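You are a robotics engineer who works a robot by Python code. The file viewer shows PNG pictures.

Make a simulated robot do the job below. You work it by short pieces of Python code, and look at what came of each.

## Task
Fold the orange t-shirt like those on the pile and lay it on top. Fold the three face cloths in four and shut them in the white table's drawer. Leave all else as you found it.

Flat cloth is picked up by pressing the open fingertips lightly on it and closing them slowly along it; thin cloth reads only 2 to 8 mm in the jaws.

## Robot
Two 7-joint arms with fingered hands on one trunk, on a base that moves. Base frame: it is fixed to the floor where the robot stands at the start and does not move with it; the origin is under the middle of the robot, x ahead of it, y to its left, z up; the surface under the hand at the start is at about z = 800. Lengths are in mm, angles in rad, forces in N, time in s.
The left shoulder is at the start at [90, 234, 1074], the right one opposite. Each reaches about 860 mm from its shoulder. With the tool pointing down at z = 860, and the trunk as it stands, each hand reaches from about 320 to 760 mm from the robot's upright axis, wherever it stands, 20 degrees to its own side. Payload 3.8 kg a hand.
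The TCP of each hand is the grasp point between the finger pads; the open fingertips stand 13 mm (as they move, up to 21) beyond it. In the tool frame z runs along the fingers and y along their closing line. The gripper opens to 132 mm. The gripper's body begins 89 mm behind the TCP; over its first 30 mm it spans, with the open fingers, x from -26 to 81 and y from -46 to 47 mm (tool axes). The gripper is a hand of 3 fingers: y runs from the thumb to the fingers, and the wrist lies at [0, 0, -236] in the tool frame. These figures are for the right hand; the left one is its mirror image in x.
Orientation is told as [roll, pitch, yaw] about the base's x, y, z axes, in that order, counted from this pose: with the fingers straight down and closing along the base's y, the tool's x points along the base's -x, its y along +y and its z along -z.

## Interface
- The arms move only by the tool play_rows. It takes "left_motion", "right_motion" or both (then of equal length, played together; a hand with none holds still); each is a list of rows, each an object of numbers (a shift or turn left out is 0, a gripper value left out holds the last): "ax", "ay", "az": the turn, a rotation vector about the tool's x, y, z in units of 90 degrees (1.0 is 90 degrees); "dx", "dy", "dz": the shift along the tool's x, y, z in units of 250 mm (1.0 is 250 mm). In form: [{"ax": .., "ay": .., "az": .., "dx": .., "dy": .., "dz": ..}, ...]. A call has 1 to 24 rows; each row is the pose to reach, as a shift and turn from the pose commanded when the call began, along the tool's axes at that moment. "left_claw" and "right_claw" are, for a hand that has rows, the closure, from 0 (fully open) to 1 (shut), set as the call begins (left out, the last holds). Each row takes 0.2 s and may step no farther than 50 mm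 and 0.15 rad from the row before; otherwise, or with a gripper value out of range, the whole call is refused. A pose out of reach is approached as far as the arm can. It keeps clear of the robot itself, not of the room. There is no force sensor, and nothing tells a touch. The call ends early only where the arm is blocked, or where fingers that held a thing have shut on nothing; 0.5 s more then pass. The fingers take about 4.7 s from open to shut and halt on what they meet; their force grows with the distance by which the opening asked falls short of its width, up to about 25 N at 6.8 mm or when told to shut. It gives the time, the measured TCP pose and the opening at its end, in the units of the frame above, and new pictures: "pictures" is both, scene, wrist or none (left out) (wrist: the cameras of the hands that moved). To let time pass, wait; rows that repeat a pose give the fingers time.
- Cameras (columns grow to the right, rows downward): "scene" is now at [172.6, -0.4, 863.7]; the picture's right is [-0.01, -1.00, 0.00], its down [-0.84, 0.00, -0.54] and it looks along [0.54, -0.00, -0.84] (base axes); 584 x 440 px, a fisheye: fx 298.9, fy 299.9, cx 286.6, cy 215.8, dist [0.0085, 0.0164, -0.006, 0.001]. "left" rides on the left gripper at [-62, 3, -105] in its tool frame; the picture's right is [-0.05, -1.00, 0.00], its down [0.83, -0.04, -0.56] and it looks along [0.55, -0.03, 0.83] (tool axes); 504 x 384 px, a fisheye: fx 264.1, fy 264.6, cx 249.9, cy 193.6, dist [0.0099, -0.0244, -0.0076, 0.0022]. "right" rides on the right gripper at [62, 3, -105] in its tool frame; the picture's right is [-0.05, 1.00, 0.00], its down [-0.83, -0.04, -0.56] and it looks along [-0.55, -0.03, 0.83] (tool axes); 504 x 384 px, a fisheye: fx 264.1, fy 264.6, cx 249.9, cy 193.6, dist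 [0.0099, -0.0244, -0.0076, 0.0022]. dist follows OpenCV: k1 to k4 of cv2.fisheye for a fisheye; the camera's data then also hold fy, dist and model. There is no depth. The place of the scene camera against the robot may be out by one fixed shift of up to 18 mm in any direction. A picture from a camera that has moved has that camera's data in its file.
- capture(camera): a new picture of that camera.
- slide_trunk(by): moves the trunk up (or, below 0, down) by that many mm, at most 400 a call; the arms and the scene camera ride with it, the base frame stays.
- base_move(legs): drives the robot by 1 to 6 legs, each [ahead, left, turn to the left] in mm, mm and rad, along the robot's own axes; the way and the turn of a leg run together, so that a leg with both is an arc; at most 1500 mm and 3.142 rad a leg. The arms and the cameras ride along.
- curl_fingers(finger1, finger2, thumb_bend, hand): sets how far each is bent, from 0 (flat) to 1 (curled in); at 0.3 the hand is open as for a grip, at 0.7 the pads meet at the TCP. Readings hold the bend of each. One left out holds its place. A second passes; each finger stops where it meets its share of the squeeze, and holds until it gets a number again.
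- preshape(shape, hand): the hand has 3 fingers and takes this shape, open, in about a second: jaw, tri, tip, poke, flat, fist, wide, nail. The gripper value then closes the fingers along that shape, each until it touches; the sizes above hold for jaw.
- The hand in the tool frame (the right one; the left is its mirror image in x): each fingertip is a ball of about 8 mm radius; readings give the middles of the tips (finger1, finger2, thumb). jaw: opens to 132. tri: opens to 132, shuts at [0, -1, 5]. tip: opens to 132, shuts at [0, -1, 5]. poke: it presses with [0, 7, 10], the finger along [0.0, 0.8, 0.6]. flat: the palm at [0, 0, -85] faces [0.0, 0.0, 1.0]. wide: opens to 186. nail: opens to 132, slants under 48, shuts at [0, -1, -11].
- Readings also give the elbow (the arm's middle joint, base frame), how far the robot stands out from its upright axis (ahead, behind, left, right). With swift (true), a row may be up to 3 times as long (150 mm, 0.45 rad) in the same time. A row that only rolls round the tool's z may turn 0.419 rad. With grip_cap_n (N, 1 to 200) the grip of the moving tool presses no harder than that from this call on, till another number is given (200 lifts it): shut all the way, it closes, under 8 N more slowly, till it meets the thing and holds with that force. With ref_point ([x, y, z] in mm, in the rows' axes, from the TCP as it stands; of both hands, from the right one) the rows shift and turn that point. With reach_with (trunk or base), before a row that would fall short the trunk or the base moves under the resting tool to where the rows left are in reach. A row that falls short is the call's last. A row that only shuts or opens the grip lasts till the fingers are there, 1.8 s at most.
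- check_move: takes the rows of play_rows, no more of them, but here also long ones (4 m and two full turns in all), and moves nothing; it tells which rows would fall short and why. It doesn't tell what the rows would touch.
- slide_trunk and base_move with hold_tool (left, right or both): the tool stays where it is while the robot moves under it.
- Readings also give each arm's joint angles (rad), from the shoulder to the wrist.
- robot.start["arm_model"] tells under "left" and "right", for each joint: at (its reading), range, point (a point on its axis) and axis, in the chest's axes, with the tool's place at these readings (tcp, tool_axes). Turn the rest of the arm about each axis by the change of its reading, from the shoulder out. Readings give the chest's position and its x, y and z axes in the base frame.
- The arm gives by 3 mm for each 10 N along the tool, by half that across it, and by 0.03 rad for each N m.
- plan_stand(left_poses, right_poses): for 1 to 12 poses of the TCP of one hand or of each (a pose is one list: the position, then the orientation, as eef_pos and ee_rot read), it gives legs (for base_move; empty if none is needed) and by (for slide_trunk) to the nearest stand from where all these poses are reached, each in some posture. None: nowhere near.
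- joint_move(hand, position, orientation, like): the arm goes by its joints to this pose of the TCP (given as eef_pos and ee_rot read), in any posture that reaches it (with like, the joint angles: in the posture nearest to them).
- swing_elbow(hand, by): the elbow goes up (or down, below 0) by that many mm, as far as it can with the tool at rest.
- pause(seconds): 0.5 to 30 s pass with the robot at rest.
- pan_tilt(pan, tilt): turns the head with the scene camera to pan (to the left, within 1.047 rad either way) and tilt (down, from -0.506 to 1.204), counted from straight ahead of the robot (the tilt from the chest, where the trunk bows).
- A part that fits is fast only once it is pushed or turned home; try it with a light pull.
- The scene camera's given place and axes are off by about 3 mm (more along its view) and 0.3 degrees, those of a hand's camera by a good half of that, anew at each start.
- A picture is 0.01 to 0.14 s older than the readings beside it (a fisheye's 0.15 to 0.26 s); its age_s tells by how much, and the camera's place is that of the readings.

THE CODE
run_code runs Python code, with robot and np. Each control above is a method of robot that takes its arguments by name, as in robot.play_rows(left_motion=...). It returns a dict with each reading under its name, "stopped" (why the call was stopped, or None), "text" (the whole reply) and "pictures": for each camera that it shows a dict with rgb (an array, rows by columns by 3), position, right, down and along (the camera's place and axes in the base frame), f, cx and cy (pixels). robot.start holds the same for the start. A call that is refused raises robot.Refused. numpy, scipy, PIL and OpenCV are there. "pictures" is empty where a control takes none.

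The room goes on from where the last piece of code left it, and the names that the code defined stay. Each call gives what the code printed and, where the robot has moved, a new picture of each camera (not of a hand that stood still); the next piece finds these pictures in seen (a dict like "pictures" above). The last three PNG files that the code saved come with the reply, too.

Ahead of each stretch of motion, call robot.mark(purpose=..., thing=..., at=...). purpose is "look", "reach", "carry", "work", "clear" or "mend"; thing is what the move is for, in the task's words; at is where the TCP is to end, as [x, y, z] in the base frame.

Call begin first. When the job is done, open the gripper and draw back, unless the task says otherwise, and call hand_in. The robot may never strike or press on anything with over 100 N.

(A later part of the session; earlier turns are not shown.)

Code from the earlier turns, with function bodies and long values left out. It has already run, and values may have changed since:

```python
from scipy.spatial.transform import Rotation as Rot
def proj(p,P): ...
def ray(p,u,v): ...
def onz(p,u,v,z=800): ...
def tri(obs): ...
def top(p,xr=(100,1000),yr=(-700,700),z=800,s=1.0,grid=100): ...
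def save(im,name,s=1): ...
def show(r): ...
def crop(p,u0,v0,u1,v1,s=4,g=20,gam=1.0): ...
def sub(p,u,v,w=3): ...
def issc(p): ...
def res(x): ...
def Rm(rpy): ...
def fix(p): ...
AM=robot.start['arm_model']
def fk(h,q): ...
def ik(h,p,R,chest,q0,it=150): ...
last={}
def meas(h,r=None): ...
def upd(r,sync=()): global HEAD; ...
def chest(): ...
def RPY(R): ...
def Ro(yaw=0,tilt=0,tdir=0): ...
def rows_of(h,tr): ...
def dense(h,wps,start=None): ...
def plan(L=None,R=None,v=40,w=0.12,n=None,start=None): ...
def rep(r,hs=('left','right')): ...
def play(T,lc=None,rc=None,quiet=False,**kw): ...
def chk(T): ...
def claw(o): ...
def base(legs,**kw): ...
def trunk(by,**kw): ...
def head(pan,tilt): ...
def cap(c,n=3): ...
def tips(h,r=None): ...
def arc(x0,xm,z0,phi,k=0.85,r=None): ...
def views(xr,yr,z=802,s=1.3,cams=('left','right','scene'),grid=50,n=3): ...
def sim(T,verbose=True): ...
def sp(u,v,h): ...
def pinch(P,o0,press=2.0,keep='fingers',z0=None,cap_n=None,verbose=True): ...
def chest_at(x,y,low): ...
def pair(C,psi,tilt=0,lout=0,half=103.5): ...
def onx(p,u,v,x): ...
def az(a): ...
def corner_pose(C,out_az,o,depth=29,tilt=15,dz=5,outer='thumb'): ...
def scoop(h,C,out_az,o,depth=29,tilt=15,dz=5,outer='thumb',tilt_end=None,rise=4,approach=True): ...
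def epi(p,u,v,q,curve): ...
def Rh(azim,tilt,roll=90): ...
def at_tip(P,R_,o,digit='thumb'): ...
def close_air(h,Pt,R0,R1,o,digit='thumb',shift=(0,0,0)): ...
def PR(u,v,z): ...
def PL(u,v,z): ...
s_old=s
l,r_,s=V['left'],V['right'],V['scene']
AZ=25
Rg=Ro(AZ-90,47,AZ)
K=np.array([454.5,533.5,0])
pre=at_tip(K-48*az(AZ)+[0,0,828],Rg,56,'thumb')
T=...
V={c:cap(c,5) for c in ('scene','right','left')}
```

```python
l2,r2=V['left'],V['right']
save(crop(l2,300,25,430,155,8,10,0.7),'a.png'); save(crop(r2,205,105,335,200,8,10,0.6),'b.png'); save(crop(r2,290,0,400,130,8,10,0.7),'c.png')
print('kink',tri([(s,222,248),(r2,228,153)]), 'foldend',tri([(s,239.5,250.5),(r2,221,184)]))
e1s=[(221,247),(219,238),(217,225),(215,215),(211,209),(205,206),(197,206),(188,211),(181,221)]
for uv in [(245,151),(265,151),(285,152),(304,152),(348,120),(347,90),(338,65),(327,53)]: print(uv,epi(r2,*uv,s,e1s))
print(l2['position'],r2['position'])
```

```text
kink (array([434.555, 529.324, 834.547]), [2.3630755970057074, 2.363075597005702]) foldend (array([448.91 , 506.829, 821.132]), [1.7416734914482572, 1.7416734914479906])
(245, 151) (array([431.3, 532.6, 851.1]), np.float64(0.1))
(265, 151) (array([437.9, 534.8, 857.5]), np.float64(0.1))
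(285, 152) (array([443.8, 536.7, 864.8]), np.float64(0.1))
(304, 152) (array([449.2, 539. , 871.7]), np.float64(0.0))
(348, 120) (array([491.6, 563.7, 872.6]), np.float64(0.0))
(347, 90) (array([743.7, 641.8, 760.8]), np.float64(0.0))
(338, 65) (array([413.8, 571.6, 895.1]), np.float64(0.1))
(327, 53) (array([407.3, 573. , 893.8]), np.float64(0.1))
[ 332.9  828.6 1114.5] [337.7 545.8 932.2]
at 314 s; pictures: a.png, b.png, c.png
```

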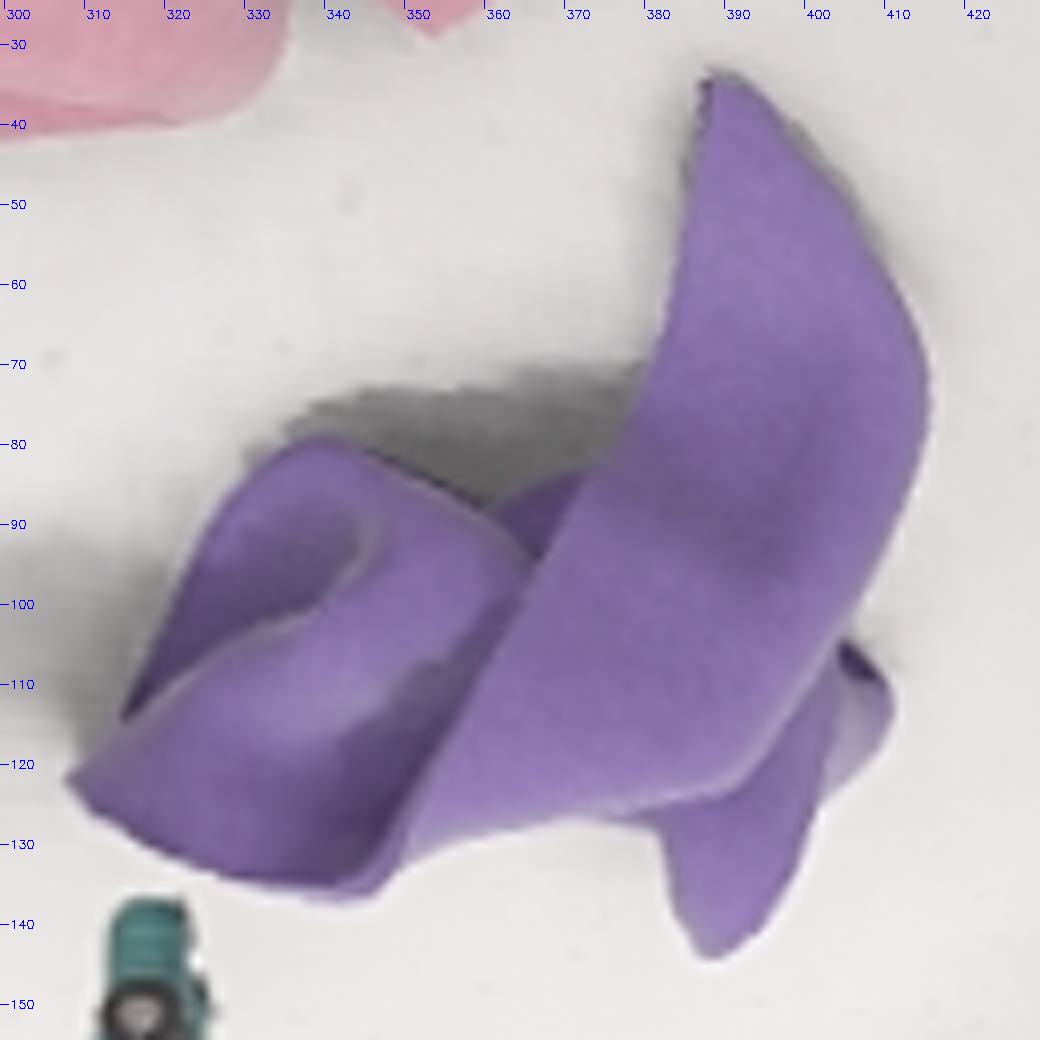

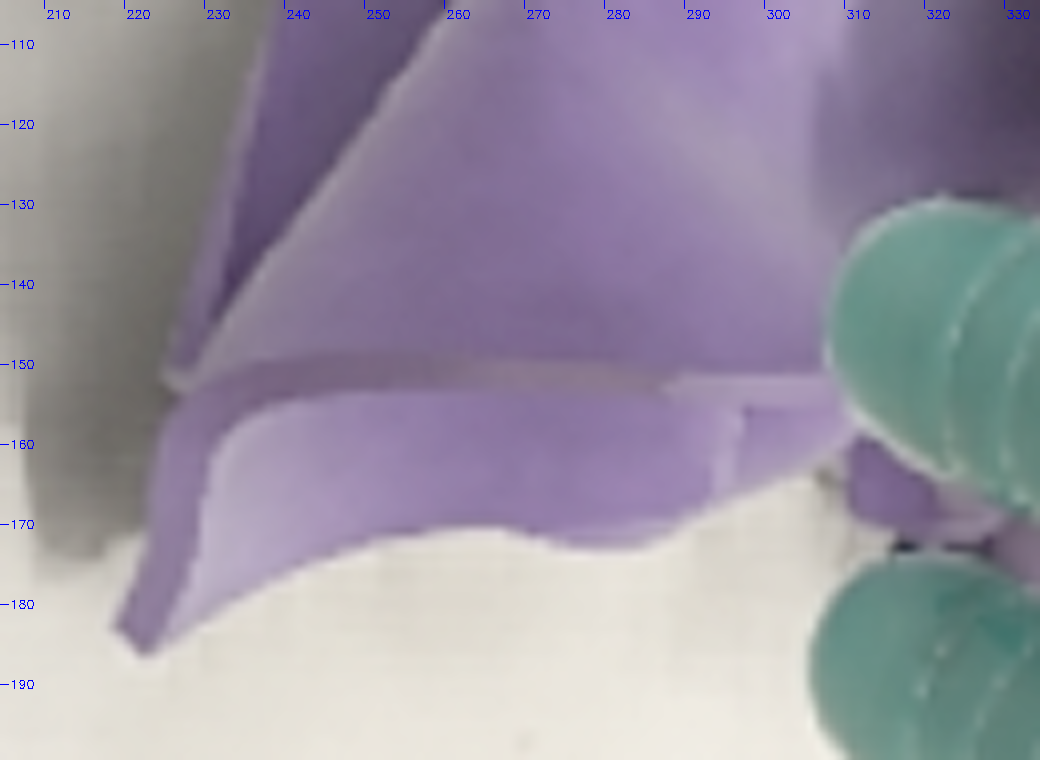

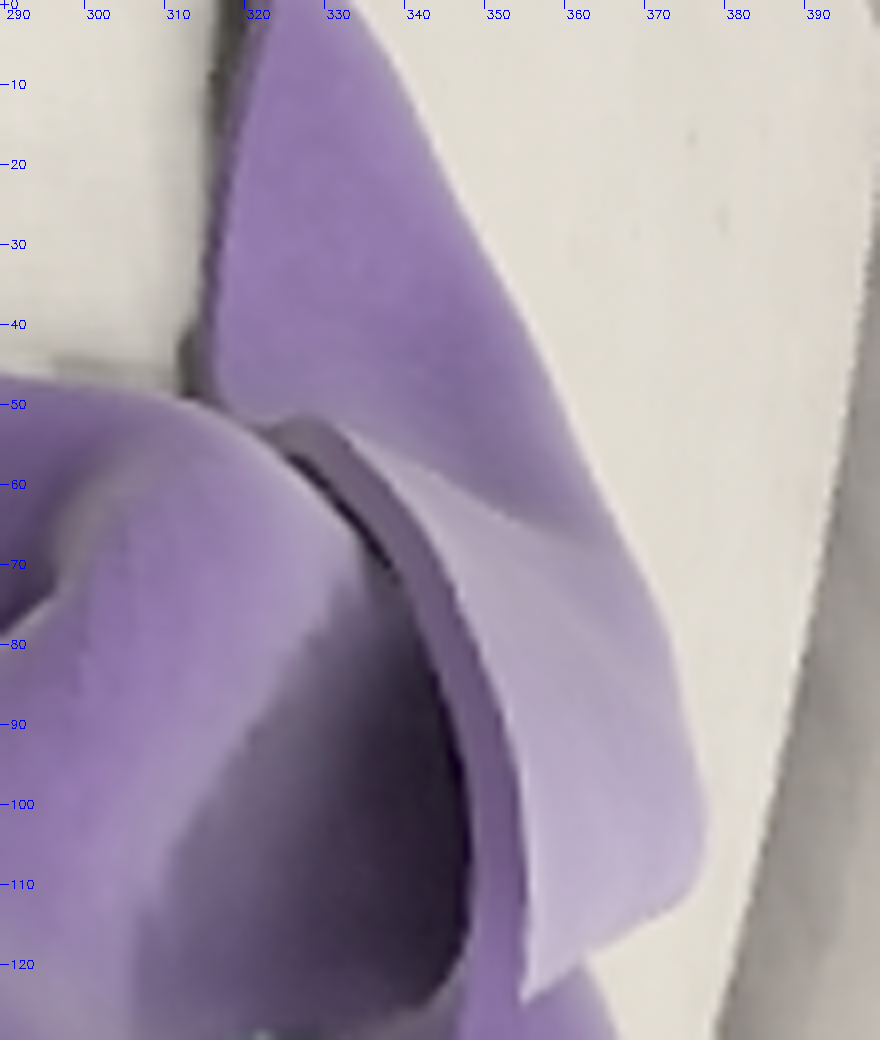

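```python
e1l=[(308,122),(313,126.5),(320,131),(335,135.3),(345,136),(349,131),(357,113),(368,92),(379,72),(384,50),(388,35)]
for uv in [(229,155),(245,151),(265,151),(285,152),(304,153),(351,120),(350,90),(340,65),(328,54),(315,40),(320,5)]: print(uv,epi(r2,*uv,l2,e1l))
print('corner',tri([(r2,221,184),(l,272.5,202)]),tri([(r2,221,184),(r_,189,276.5)]),tri([(r2,221,184),(l,272.5,202),(r_,189,276.5),(s,239.5,250.5)]))
e2l=[(272,202),(280,201),(290,201),(300,203.5),(312,205.5),(320,205.5)]
for uv in [(235,178),(250,172),(265,170),(282,172.5),(300,164)]: print(uv,epi(r2,*uv,l,e2l),epi(r2,*uv,r_,[(189,276.5),(183,279),(176,283),(170,288),(164,294)]))
print('apex',tri([(r2,226,151),(l2,310,121)]))
save(crop(s_old,0,185,90,260,10,10,0.7),'a.png')
```

```text
(229, 155) (array([454.4, 523.8, 819.1]), np.float64(0.1))
(245, 151) (array([456.1, 529.1, 829.7]), np.float64(0.0))
(265, 151) (array([462.3, 532.1, 839.4]), np.float64(0.1))
(285, 152) (array([535.9, 528.7, 806.2]), np.float64(0.1))
(304, 153) (array([485.6, 536.2, 852.1]), np.float64(0.1))
(351, 120) (array([485.7, 563.4, 876.8]), np.float64(0.1))
(350, 90) (array([495.8, 583.6, 867.5]), np.float64(0.0))
(340, 65) (array([505.9, 603.1, 851.8]), np.float64(0.1))
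(328, 54) (array([519.4, 615.9, 833.1]), np.float64(0.0))
(315, 40) (array([427.2, 586.2, 876.2]), np.float64(0.2))
(320, 5) (array([532.3, 672.3, 807.4]), np.float64(0.2))
corner (array([480.467, 496.408, 789.982]), [2.34175252660811, 2.341752526608191]) (array([463.52 , 503.416, 814.698]), [4.242720386821517, 4.24272038682152]) (array([464.646, 507.921, 811.146]), [6.752163680602522, 2.724794697950361, 4.517552576002018, 3.1331327528494852])
(235, 178) (array([534.5, 488.5, 757.2]), np.float64(0.1)) (array([468.7, 507.6, 815.6]), np.float64(0.1))
(250, 172) (array([523.1, 502.8, 783.5]), np.float64(0.0)) (array([480.5, 512.7, 817.6]), np.float64(0.0))
(265, 170) (array([532.7, 507.7, 792.3]), np.float64(0.0)) (array([490.6, 515.9, 822.5]), np.float64(0.1))
(282, 172.5) (array([575.6, 503.4, 784. ]), np.float64(2.0)) (array([498.8, 517.1, 831.8]), np.float64(0.1))
(300, 164) (array([540.7, 522.4, 821.4]), np.float64(3.0)) (array([510.6, 525.9, 837.8]), np.float64(0.0))
apex (array([454.843, 525.567, 814.851]), [0.41927152806145157, 0.41927152806161977])
at 314 s; pictures: a.png
```

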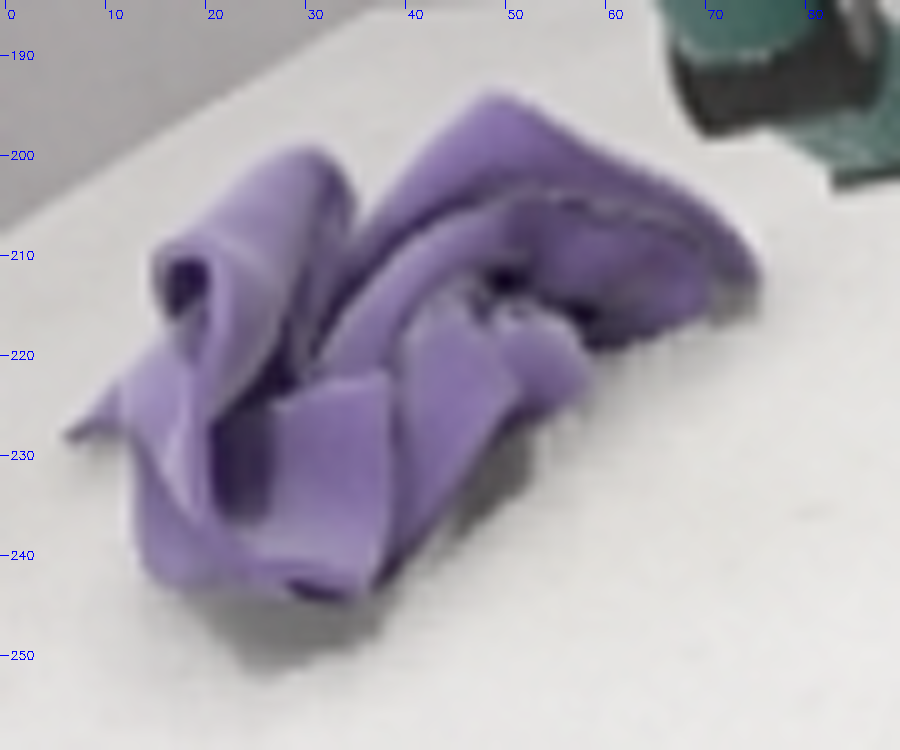

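```python
e1r=[(304,153),(330,150),(345,138),(351,120),(351,100),(347,80),(340,65),(328,54)]
for uv in [(215,216),(211,209),(205,206),(197,206),(188,211),(182,220)]: print(uv,epi(s,*uv,l2,e1l[3:8]))
print(tri([(s,205,206),(s_old,19,209.5)]))
for x in (490,505,520): print(x,onx(s,201,208.5,x).round(),onx(s,201,223,x).round(),onx(s,188,217,x).round(),onx(s,210,216,x).round())
print('hump',tri([(s,190,222),(r2,318,70)]),tri([(r2,296,68),(l2,346,92)]),tri([(r2,280,86),(l2,331,102)]))
```

```text
(215, 216) (array([508.8, 556.3, 848.2]), np.float64(0.1))
(211, 209) (array([495.9, 558.1, 866.9]), np.float64(0.1))
(205, 206) (array([490.7, 566. , 874.4]), np.float64(0.1))
(197, 206) (array([468.6, 571.8, 884.3]), np.float64(0.0))
(188, 211) (array([498.9, 599.2, 861.9]), np.float64(0.0))
(182, 220) (array([515.4, 619.4, 837. ]), np.float64(1.0))
(array([490.319, 565.986, 873.615]), [0.9154866291689077, 0.9154866291690955])
490 [490. 573. 870.] [490. 576. 845.] [490. 597. 855.] [490. 559. 857.]
505 [505. 578. 864.] [505. 581. 837.] [505. 603. 848.] [505. 564. 850.]
520 [520. 583. 857.] [520. 586. 829.] [520. 609. 841.] [520. 568. 843.]
hump (array([456.696, 582.275, 863.444]), [0.2873197682136627, 0.2873197682133485]) (array([496.032, 595.684, 819.689]), [3.0300981138760212, 3.0300981138760785]) (array([476.432, 576.272, 824.169]), [3.1699605070356793, 3.169960507035778])
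at 314 s; pictures: none, as the robot has not moved
```

```python
print('far top',tri([(s,199,193.5),(r2,376,106)]),tri([(s,199,193.5),(l2,392,121)]))
Ra=Ro(22-90,57,22); o=44
Pt=np.array([511,576,853.])
W=[(at_tip([440,553,864],Ro(23-90,53,23),o),Ro(23-90,53,23)),(at_tip([478,569,856],Ra,o),Ra),(at_tip(Pt,Ra,o),Ra)]
robot.mark(purpose='reach',thing='purple face cloth',at=list(W[-1][0]))
T=plan(R=W,v=20)
if sim(T):
    play(T,rc=claw(o)); print(tips('right'))
    save(crop(cap('right',4),130,60,390,290,4,20,0.8),'a.png')
```

```text
far top (array([529.297, 584.933, 878.827]), [2.221101175322916, 2.2211011753230756]) (array([556.802, 595.797, 869.003]), [0.9082040941774702, 0.9082040941774695])
right err 0.2 margins [1.74 0.4  1.57 0.83 2.57 0.89 2.02] q4 0.86 1.44 elbow z 1004
t=316.2 stopped=None
 right: [522.5 580.4 881.7] err [-0.403 -0.409  0.67 ] roterr [0.3 0.1 0.2] open 44.8 q [ 1.23  0.01 -0.96  0.87  0.17 -0.77  0.94] elbow [155.9, 271.0, 1040.9]
[[537.294 599.07  903.813]
 [546.007 576.918 904.134]
 [511.098 575.674 854.422]]
at 316 s; pictures: scene, right, a.png
```

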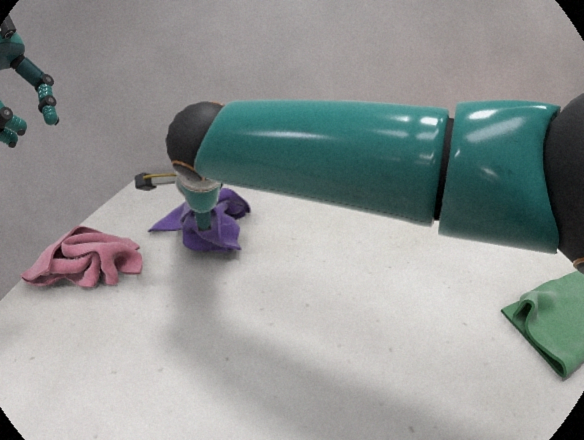

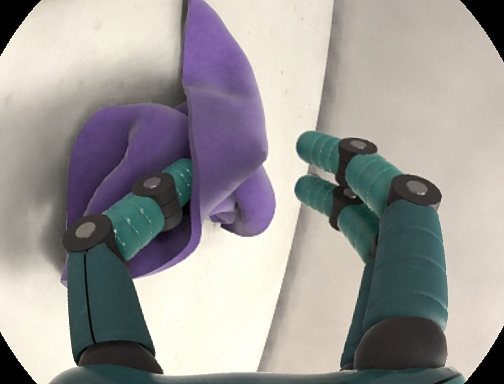

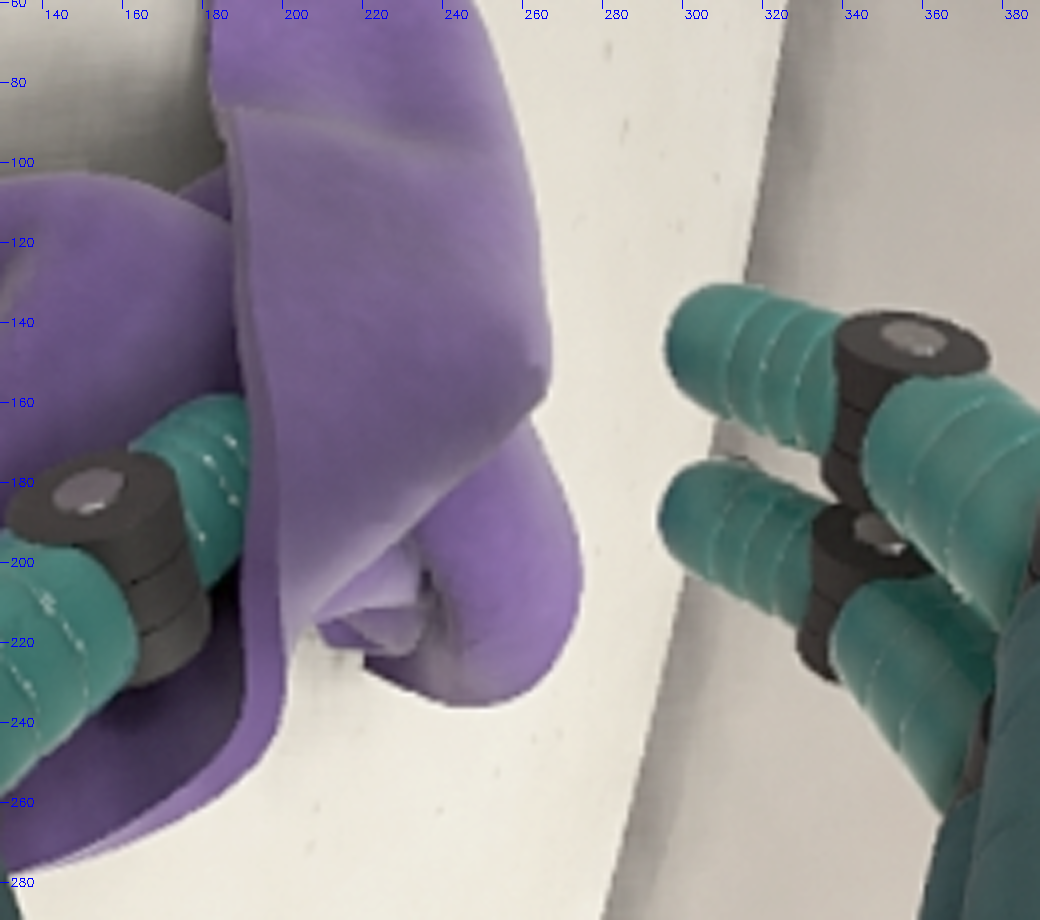

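```python
r=close_air('right',Pt,Ra,Ro(22-90,60,22),o,'thumb',(4,1,12))
robot.mark(purpose='carry',thing='purple face cloth',at=[370,400,1200])
T=plan(R=[((500,560,960),Ro(22-90,52,22)),((430,470,1100),Ro(-80,30,25)),((370,400,1200),Ro(-90,12,10))],v=40)
if sim(T):
    play(T); head(0,0.1)
    V={c:cap(c,4) for c in ('scene','right','left')}
    save(V['scene']['rgb'],'a.png',2); print(last['right_fingertips'])
```

```text
t=318.7 stopped=None
 right: [515.8 576.  875.2] err [ 0.473 -1.132  0.589] roterr [0.2 0.1 0.2] open 0.0 q [ 1.16  0.03 -0.97  0.95  0.05 -0.76  1.01] elbow [150.1, 259.0, 1025.1]
[[11.7, 6.1, 6.8], [-11.4, 5.8, 7.1], [-0.8, -11.5, 6.4]]
right err 0.1 margins [1.14 0.44 1.6  0.94 1.44 0.02 1.9 ] q4 0.97 1.42 elbow z 1030
t=321.9 stopped=None
 right: [ 369.6  398.3 1199.6] err [-0.4 -1.7 -0.4] roterr [ 0.3  0.  -0.1] open 0.0 q [ 1.84  0.56 -0.83  1.29  1.46 -1.96  1.11] elbow [197.1, 159.9, 1283.1]
[[12.8, 3.3, 5.4], [-12.7, 3.0, 5.5], [0.4, -9.2, 5.1]]
at 328 s; pictures: scene, right, a.png
```

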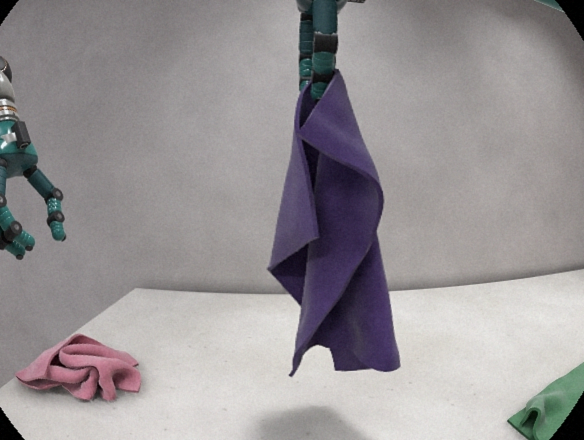

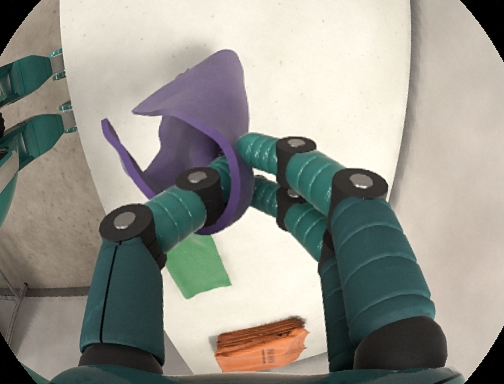

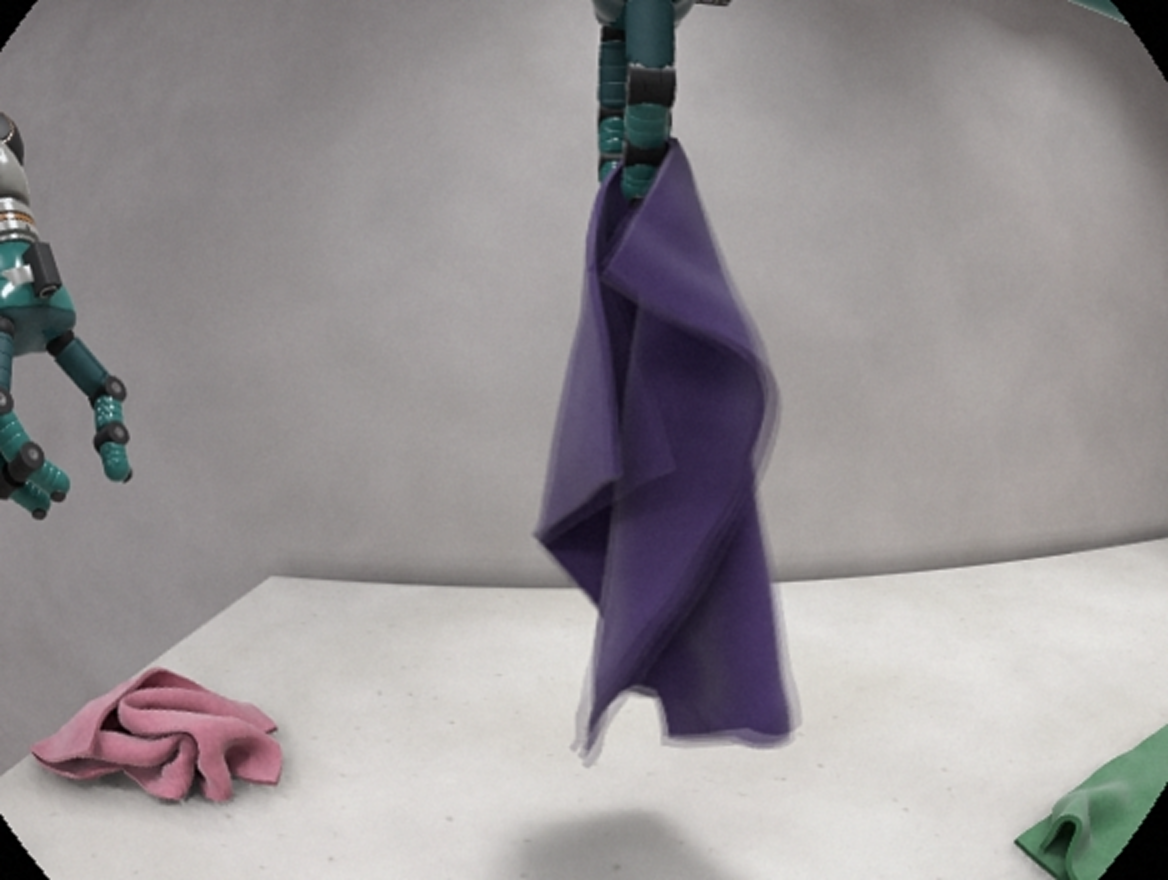

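```python
V={c:cap(c,4) for c in ('scene','right','left')}
s,r_,l=V['scene'],V['right'],V['left']
save(crop(s,240,50,420,390,3.2,20,0.6),'a.png'); save(crop(r_,90,40,290,250,4.5,20,0.7),'b.png'); save(l['rgb'],'c.png',2)
print(s['position'],r_['position'],l['position'])
```

```text
[  69.931  432.541 1099.8  ] [ 351.8  455.9 1305.9] [ 333.   828.4 1114.5]
at 333 s; pictures: a.png, b.png, c.png
```

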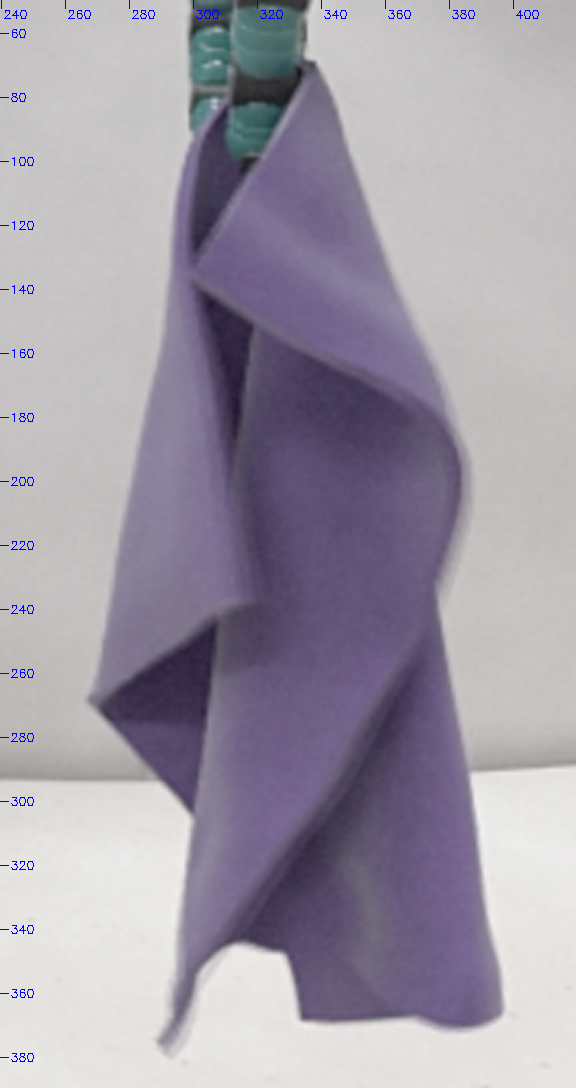

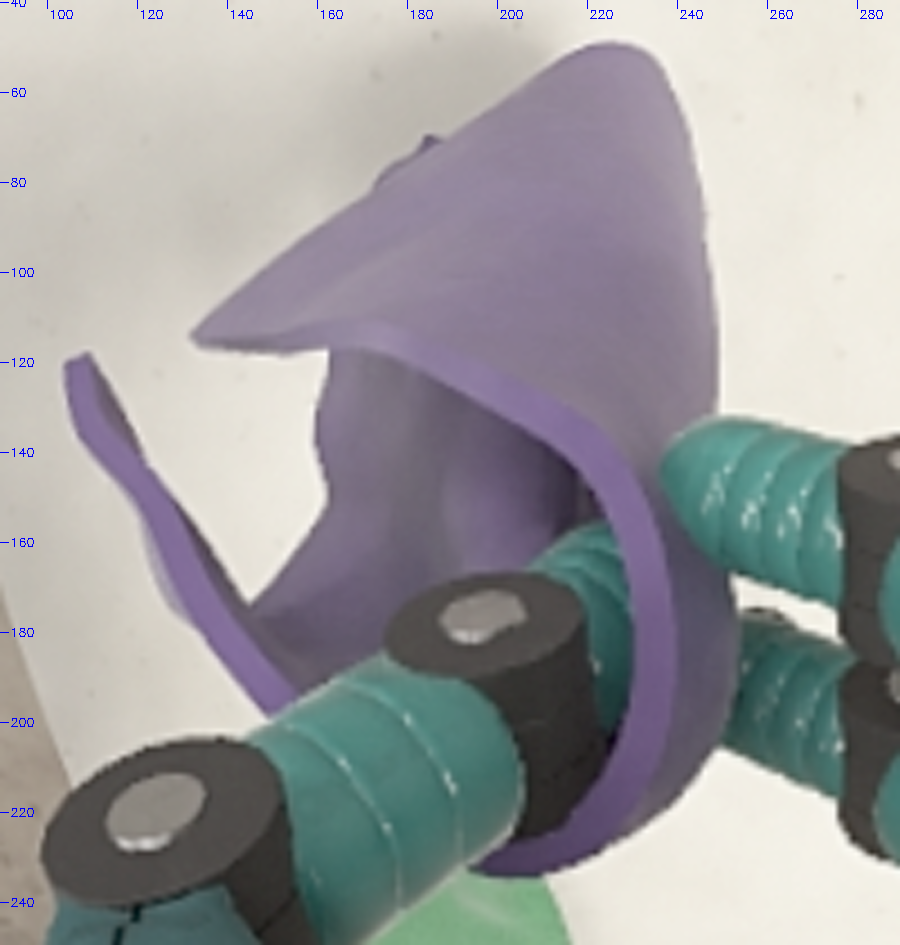

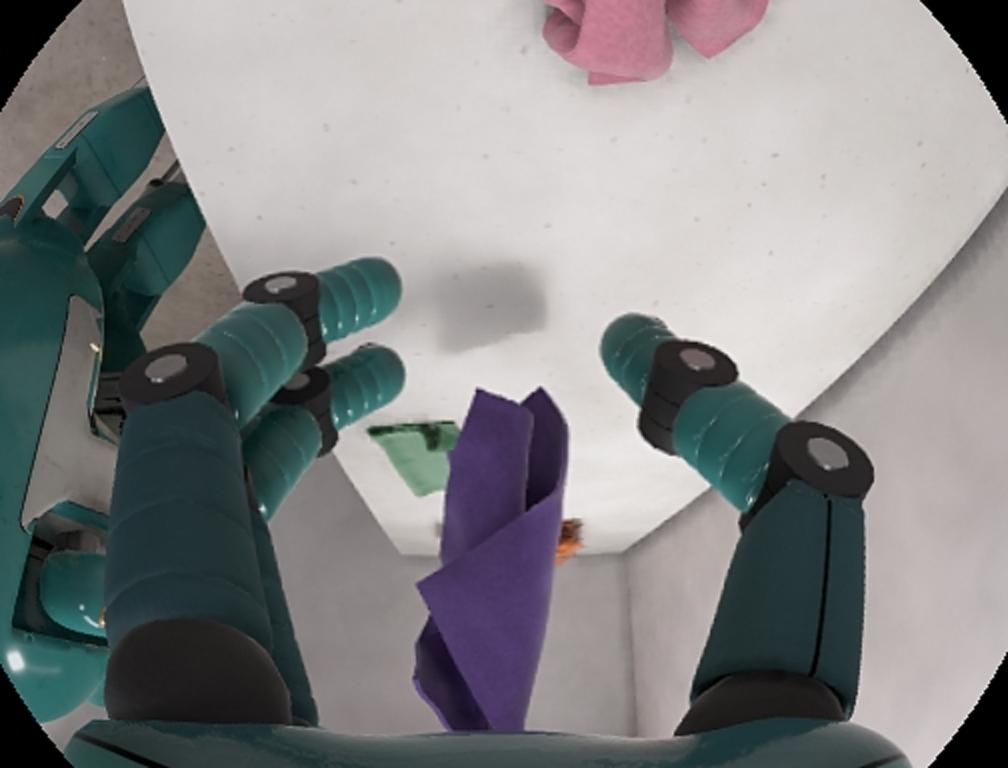

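```python
A_=tri([(s,299.5,136),(r_,107,119),(l,207,339)]); B_=tri([(s,320,237),(r_,132,114),(l,208.5,291)])
print('A',A_,'B',B_)
print('Bfold',tri([(s,267.5,268),(r_,226,50),(l,278,247)]))
print('C',tri([(s,291,377),(l,238.5,194)]),'D',tri([(s,334,368),(l,270.5,194)]))
print('edge pts',[epi(r_,*uv,s,[(320,237),(313,200),(303,150),(297,120),(300,97),(310,81)]) for uv in [(150,116),(175,115),(200,127),(220,138)]])
print('lower edge',[epi(l,*uv,s,[(320,237),(303,243),(267.5,268)]) for uv in [(220,283),(240,270),(260,259)]])
print('A edge',[epi(r_,*uv,s,[(299.5,136),(318,103),(336,70)]) for uv in [(120,146),(140,180),(152,196)]])
```

```text
A (array([ 290.763,  424.508, 1136.699]), [0.34295034119871554, 0.5808730043493497, 0.7006623821396654]) B (array([ 290.095,  409.627, 1061.42 ]), [0.9762414011136762, 1.7559873050798829, 1.723225945079011])
Bfold (array([ 392.724,  456.911, 1005.551]), [3.696539635847405, 4.871850284216488, 4.956996829806081])
C (array([339.875, 429.81 , 900.061]), [0.8477834315284325, 0.8477834315283769]) D (array([403.473, 372.562, 867.743]), [0.22303448697183847, 0.223034486971972])
edge pts [(array([ 323.6,  425.2, 1157.7]), np.float64(0.1)), (array([ 338.3,  424.3, 1162.5]), np.float64(0.2)), (array([ 351.1,  421.6, 1184.7]), np.float64(0.2)), (array([ 359.3,  417.9, 1193.9]), np.float64(0.1))]
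lower edge [(array([ 310.5,  425.7, 1050. ]), np.float64(0.2)), (array([ 340.8,  440. , 1032.5]), np.float64(0.1)), (array([ 370.1,  450.2, 1018.3]), np.float64(0.2))]
A edge [(array([ 303. ,  412. , 1161.1]), np.float64(0.3)), (array([ 316.8,  399.7, 1185.4]), np.float64(0.4)), (array([ 323.3,  394.9, 1195.3]), np.float64(0.2))]
at 333 s; pictures: none, as the robot has not moved
```

```python
Rr=Ro(-152,14,10); pr=np.array([415,370,1200.])
Rz=Rot.from_euler('z',-62,degrees=True).as_matrix()
Bp=pr+Rz@(B_[0]-np.array([369.6,398.3,1199.6])); print(Bp)
Rl=Rh(-38,66,-90)
pl=Bp-70*Rl[:,2]+[0,0,10]
robot.mark(purpose='reach',thing='purple face cloth',at=list(pl))
T=plan(L=[(pl+[-15,70,10],Rh(-55,52,-90)),(pl,Rl)],R=[((395,385,1200),Ro(-121,13,10)),(pr,Rr)],v=30,w=0.09)
print(len(T['left']))
if sim(T):
    play(T,lc=claw(56))
```

```text
[ 387.675  445.516 1061.82 ]
18
left err 0.3 margins [0.91 1.01 0.67 0.14 0.18 0.8  0.02] q4 1.57 2.37 elbow z 1255
right err 0.2 margins [1.13 0.96 1.73 1.11 1.41 0.05 0.99] q4 1.15 1.27 elbow z 1279
t=337.3 stopped=None
 left: [ 336.8  484.5 1100.2] err [-0.484 -0.387 -0.092] roterr [ 0.2 -0.  -0.1] open 55.4 q [ 1.54  1.28 -1.36  2.37 -2.66  0.75  2.94] elbow [91.1, 902.0, 1248.0]
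 right: [ 414.6  368.7 1200.1] err [-0.4 -1.3  0.1] roterr [ 0.  -0.1  0.2] open 0.0 q [ 1.95  0.66 -1.13  1.16  1.62 -1.75  2.02] elbow [183.1, 142.0, 1320.9]
at 337 s; pictures: scene, right, left
```

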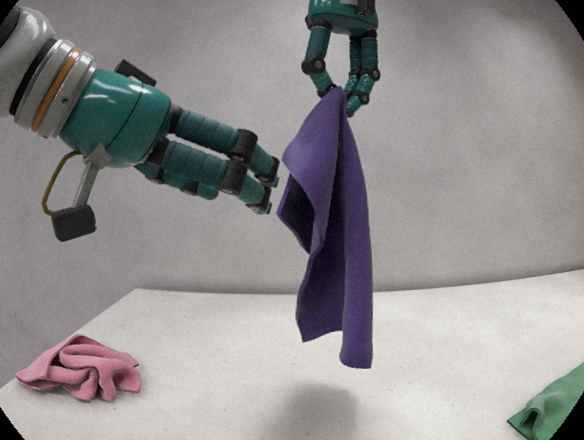

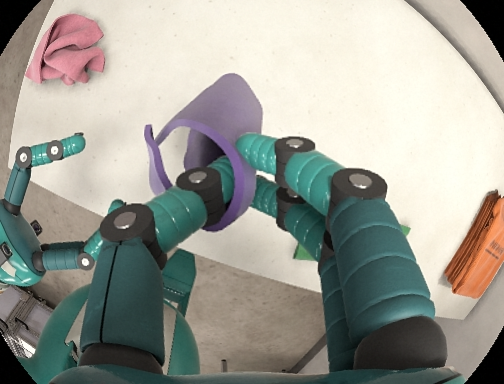

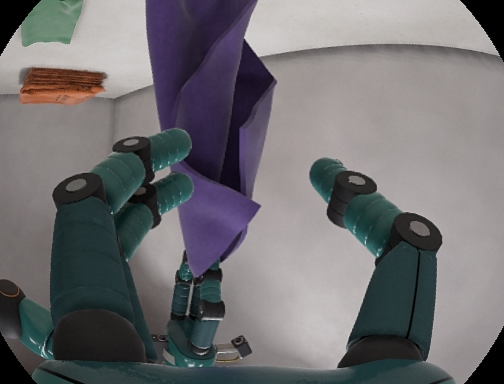

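```python
V={c:cap(c,4) for c in ('scene','right','left')}
s,r_,l=V['scene'],V['right'],V['left']
save(crop(s,230,70,390,380,3.4,20,0.6),'a.png'); save(crop(r_,120,55,290,245,5,20,0.7),'b.png'); save(crop(l,140,0,340,300,3.4,20,0.6),'c.png')
print(s['position'],r_['position'],l['position']); print(tips('left'))
```

```text
[  69.931  432.541 1100.5  ] [ 444.7  390.2 1316.8] [ 240.3  556.6 1087.2]
[[ 314.195  456.653 1086.686]
 [ 321.981  450.858 1108.858]
 [ 362.595  511.426 1099.302]]
at 339 s; pictures: a.png, b.png, c.png
```

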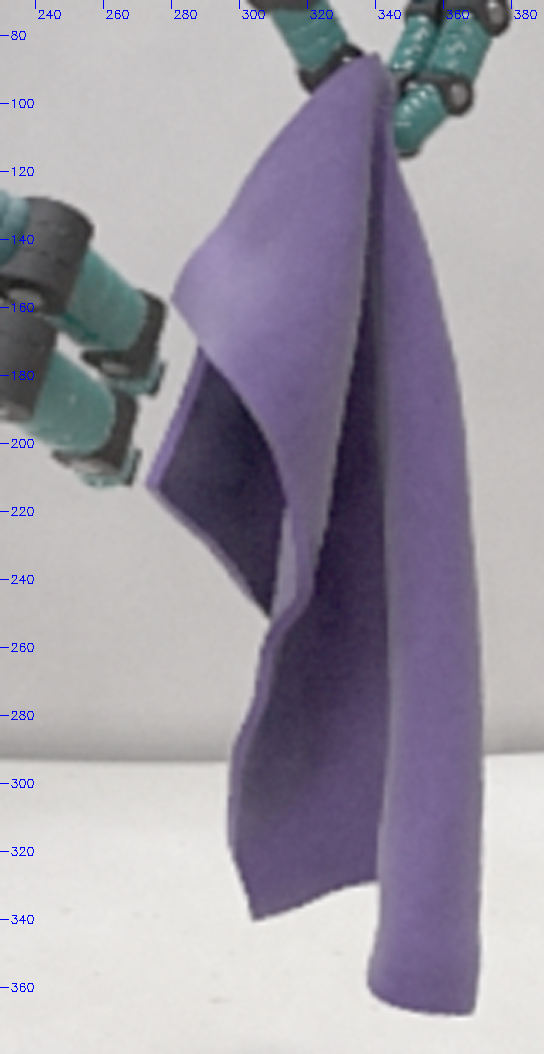

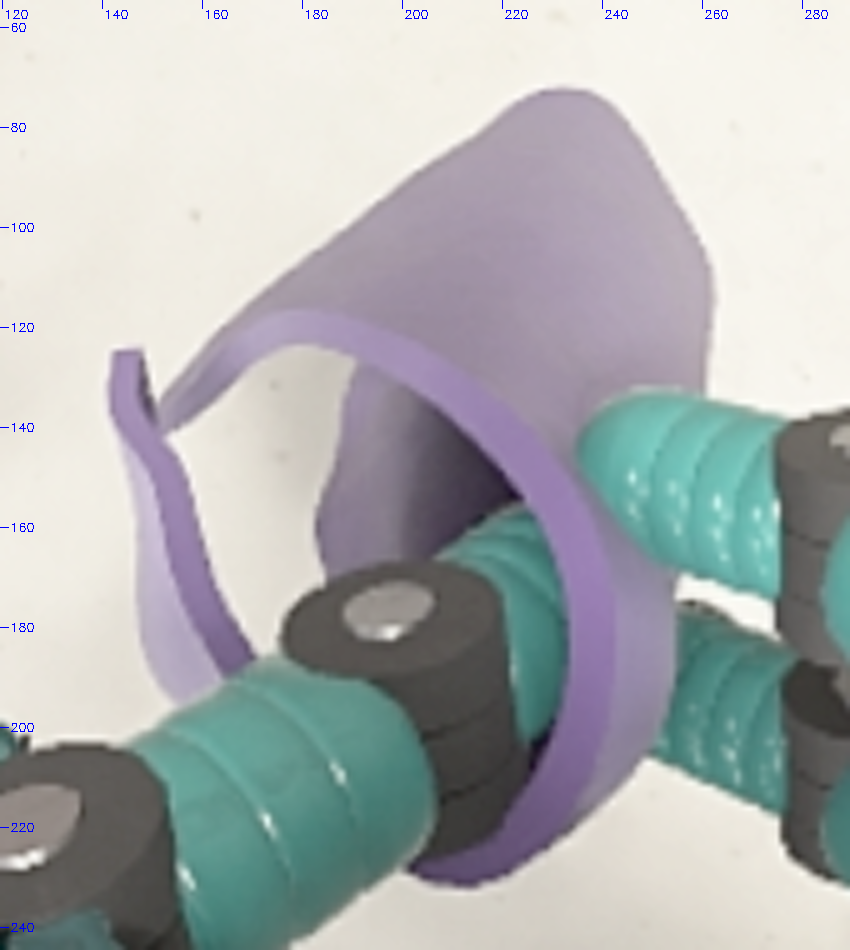

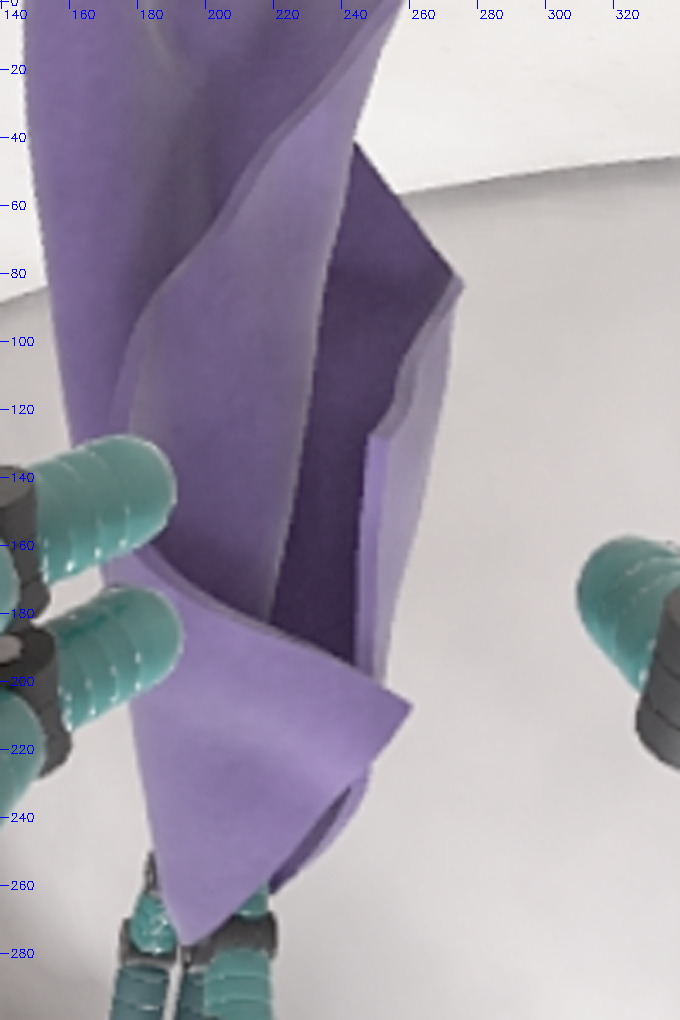

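```python
B_=tri([(s,273,212),(r_,152,140),(l,250,128)]); A_=tri([(s,280,157),(r_,145,125),(l,260.5,207)])
print('A',A_,'B',B_)
print('e3',[epi(l,*uv,s,[(273,212),(290,230),(309,251)]) for uv in [(256,113),(262,100),(273,84)]])
print('e1',[epi(s,*uv,l,[(250,128),(248,160),(247,195)]) for uv in [(281,193),(289,172)]])
print('e2',[epi(l,*uv,s,[(280,157),(300,185),(310,202),(314,218),(320,240),(308,260),(299,295),(304,339)]) for uv in [(225,187),(200,176),(178,100)]])
print(AM['left']['range'])
B=B_[0]
for azm,tl in ((-38,66),(-50,66),(-60,60),(-50,50),(-38,45)):
    Rg=Rh(azm,tl,-90); pg=B+[17,-14,10]
    T=plan(L=[(pg,Rg)],v=20); print(azm,tl,end=' '); sim(T)
```

```text
A (array([ 406.71 ,  442.511, 1132.442]), [0.9397075654560414, 1.283832921554745, 1.8603458332694514]) B (array([ 382.659,  448.061, 1073.07 ]), [0.7302467675878892, 1.4533873724707873, 0.867046742626822])
e3 [(array([ 403.2,  438.7, 1059.5]), np.float64(0.2)), (array([ 426.4,  427.6, 1044.3]), np.float64(0.2)), (array([ 472. ,  409. , 1017.3]), np.float64(0.1))]
e1 [(array([ 393.2,  440.5, 1093. ]), np.float64(0.3)), (array([ 405.1,  431.9, 1116.2]), np.float64(0.2))]
e2 [(array([ 380.8,  430.3, 1115.1]), np.float64(0.2)), (array([ 361.2,  424.7, 1106.5]), np.float64(0.1)), (array([ 356.6,  403.2, 1053.2]), np.float64(0.2))]
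[[-1.15192, 2.96706], [-0.40143, 2.56563], [-2.56563, 2.56563], [0.03491, 2.51327], [-2.86234, 2.86234], [-2.00713, 2.00713], [-3.00197, 3.00197]]
-38 66 left err 0.1 margins [1.41 1.31 1.17 0.16 0.19 1.26 0.06] q4 2.1 2.35 elbow z 1228
-50 66 left err 0.2 margins [1.34 1.3  1.05 0.17 0.2  1.29 0.08] q4 2.0 2.34 elbow z 1244
-60 60 left err 0.2 margins [0.83 1.29 0.41 0.18 0.23 1.31 0.1 ] q4 1.85 2.33 elbow z 1249
-50 50 left err 0.2 margins [1.04 1.3  0.86 0.18 0.25 1.29 0.1 ] q4 1.89 2.33 elbow z 1252
-38 45 left err 0.1 margins [1.09 1.31 1.   0.17 0.26 1.24 0.09] q4 1.9 2.34 elbow z 1253
at 339 s; pictures: none, as the robot has not moved
```

```python
Rg=Rh(-58,64,-90); pg=B+np.array([21,-11.5,3.5])
robot.mark(purpose='reach',thing='purple face cloth',at=list(pg))
T=plan(L=[(pg+[-38,24,2],Rh(-54,65,-90)),(pg,Rg)],v=14,w=0.08)
if sim(T):
    play(T,lc=claw(40)); print(tips('left'))
    V={c:cap(c,2) for c in ('right','left')}
    save(crop(V['left'],150,60,370,290,4,20,0.6),'a.png'); save(crop(V['right'],70,55,290,245,4,20,0.7),'b.png')
```

```text
left err 0.3 margins [1.11 1.28 0.74 0.16 0.2  1.3  0.08] q4 1.88 2.35 elbow z 1246
t=340.8 stopped=None
 left: [ 404.4  436.6 1076.6] err [0.741 0.039 0.03 ] roterr [-0.1 -0.2 -0. ] open 39.8 q [ 1.8   1.11 -1.74  1.89 -1.99  0.09  2.2 ] elbow [131.9, 848.1, 1283.0]
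[[ 381.365  422.189 1063.303]
 [ 386.736  414.434 1085.295]
 [ 431.341  449.158 1074.698]]
at 342 s; pictures: scene, left, a.png, b.png
```

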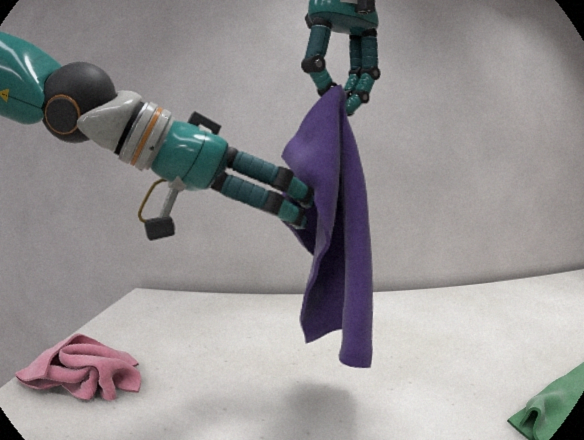

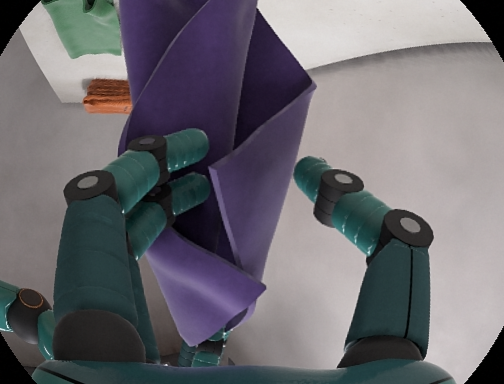

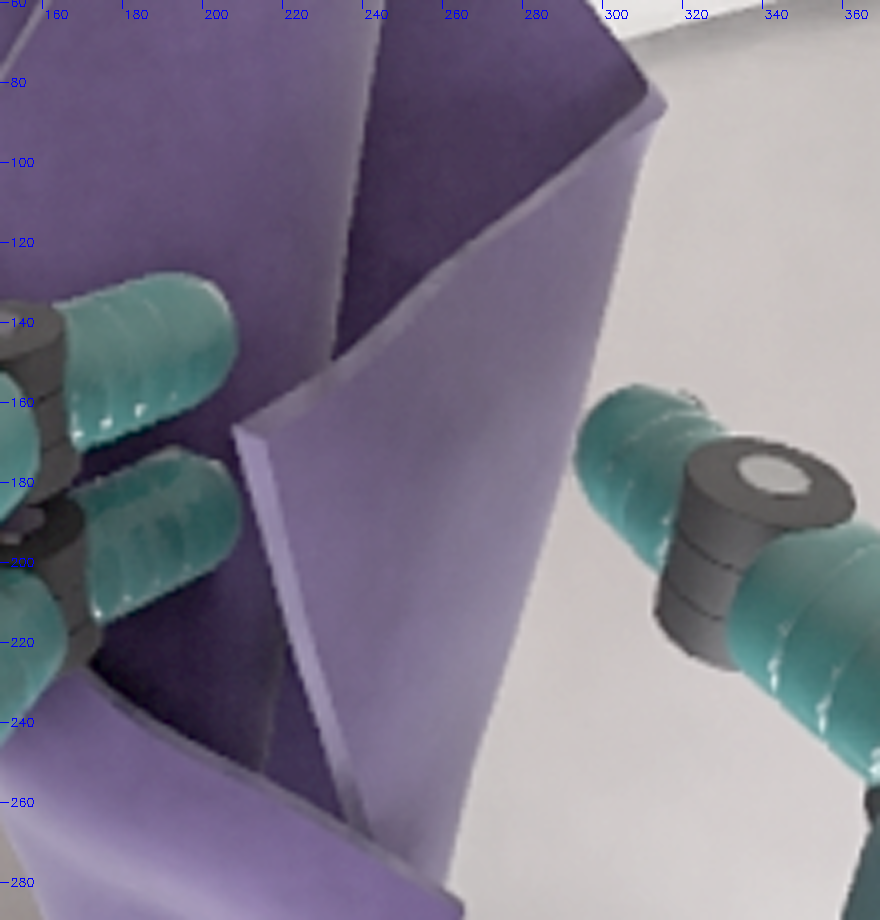

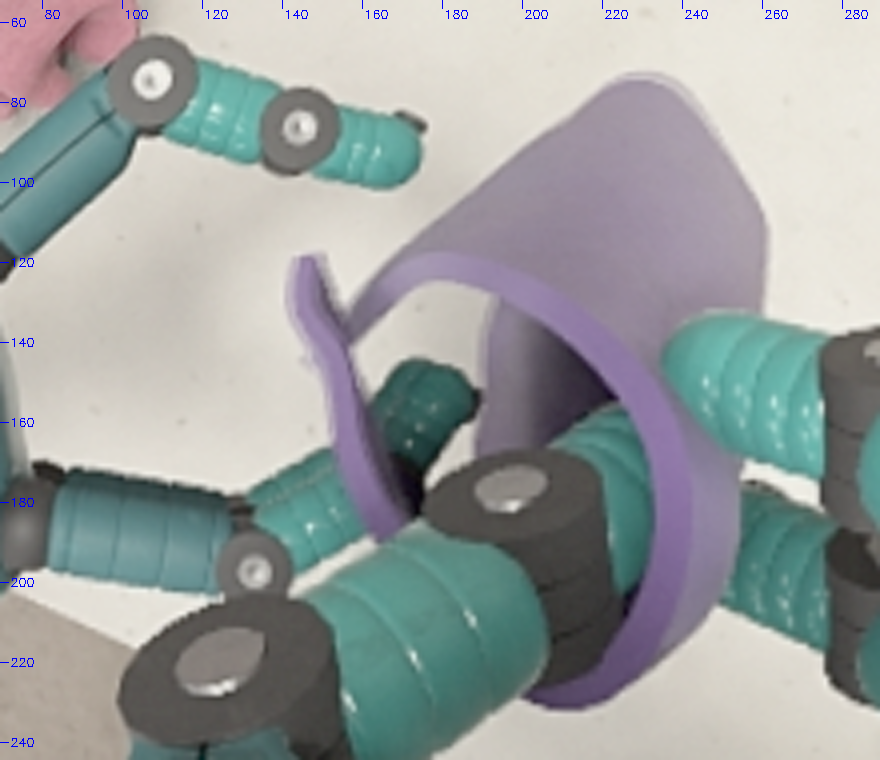

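```python
Rg2=Rh(-50,64,-90)
r=play(plan(L=[(pg+[1,-1,0],Rg2)],n=9),lc=1); print(r['left_fingertips'])
robot.mark(purpose='work',thing='purple face cloth',at=[390,520,1170])
Rl1=Ro(90,12,-90); Rr1=Ro(-90,10,60)
T=plan(L=[((398,485,1115),Rh(-72,42,-90)),((390,520,1170),Rl1)],R=[((402,370,1185),Ro(-122,12,30)),((390,375,1170),Rr1)],v=25,w=0.1)
if sim(T):
    play(T); robot.pause(seconds=1.0)
    V={c:cap(c,3) for c in ('scene','right','left')}
    save(V['scene']['rgb'],'a.png',2); print(last['left_fingertips'],last['right_fingertips'])
```

```text
t=343.8 stopped=None
 left: [ 404.9  435.8 1077.3] err [0.241 0.239 0.73 ] roterr [ 0.2 -0.   0.1] open 0.0 q [ 1.54  1.09 -1.38  1.98 -2.3   0.43  2.44] elbow [133.7, 860.9, 1226.9]
[[-12.1, 7.5, 6.4], [11.8, 5.6, 6.4], [-0.3, -9.4, 6.3]]
left err 0.3 margins [0.9  1.24 0.85 0.55 0.64 0.45 0.61] q4 1.16 1.97 elbow z 1238
right err 0.2 margins [1.01 1.06 1.44 1.13 1.14 0.24 0.99] q4 1.16 1.22 elbow z 1292
t=347.6 stopped=None
 left: [ 389.4  518.9 1170.1] err [-0.6 -1.1  0.1] roterr [ 0.3 -0.1  0. ] open 0.0 q [ 2.06  0.83 -1.53  1.16 -0.98  1.56  0.77] elbow [157.2, 749.1, 1349.0]
 right: [ 389.3  374.5 1169.5] err [-0.7 -0.5 -0.5] roterr [ 0.2 -0.3  0.1] open 0.0 q [ 1.85  0.69 -1.04  1.21  1.72 -1.76  0.98] elbow [190.1, 124.1, 1292.1]
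[[-11.8, 4.6, 5.1], [11.8, 5.2, 5.4], [-0.4, -7.3, 4.4]] [[11.9, 1.9, 4.6], [-12.7, 3.0, 5.5], [-0.2, -8.4, 5.0]]
at 352 s; pictures: scene, right, left, a.png
```

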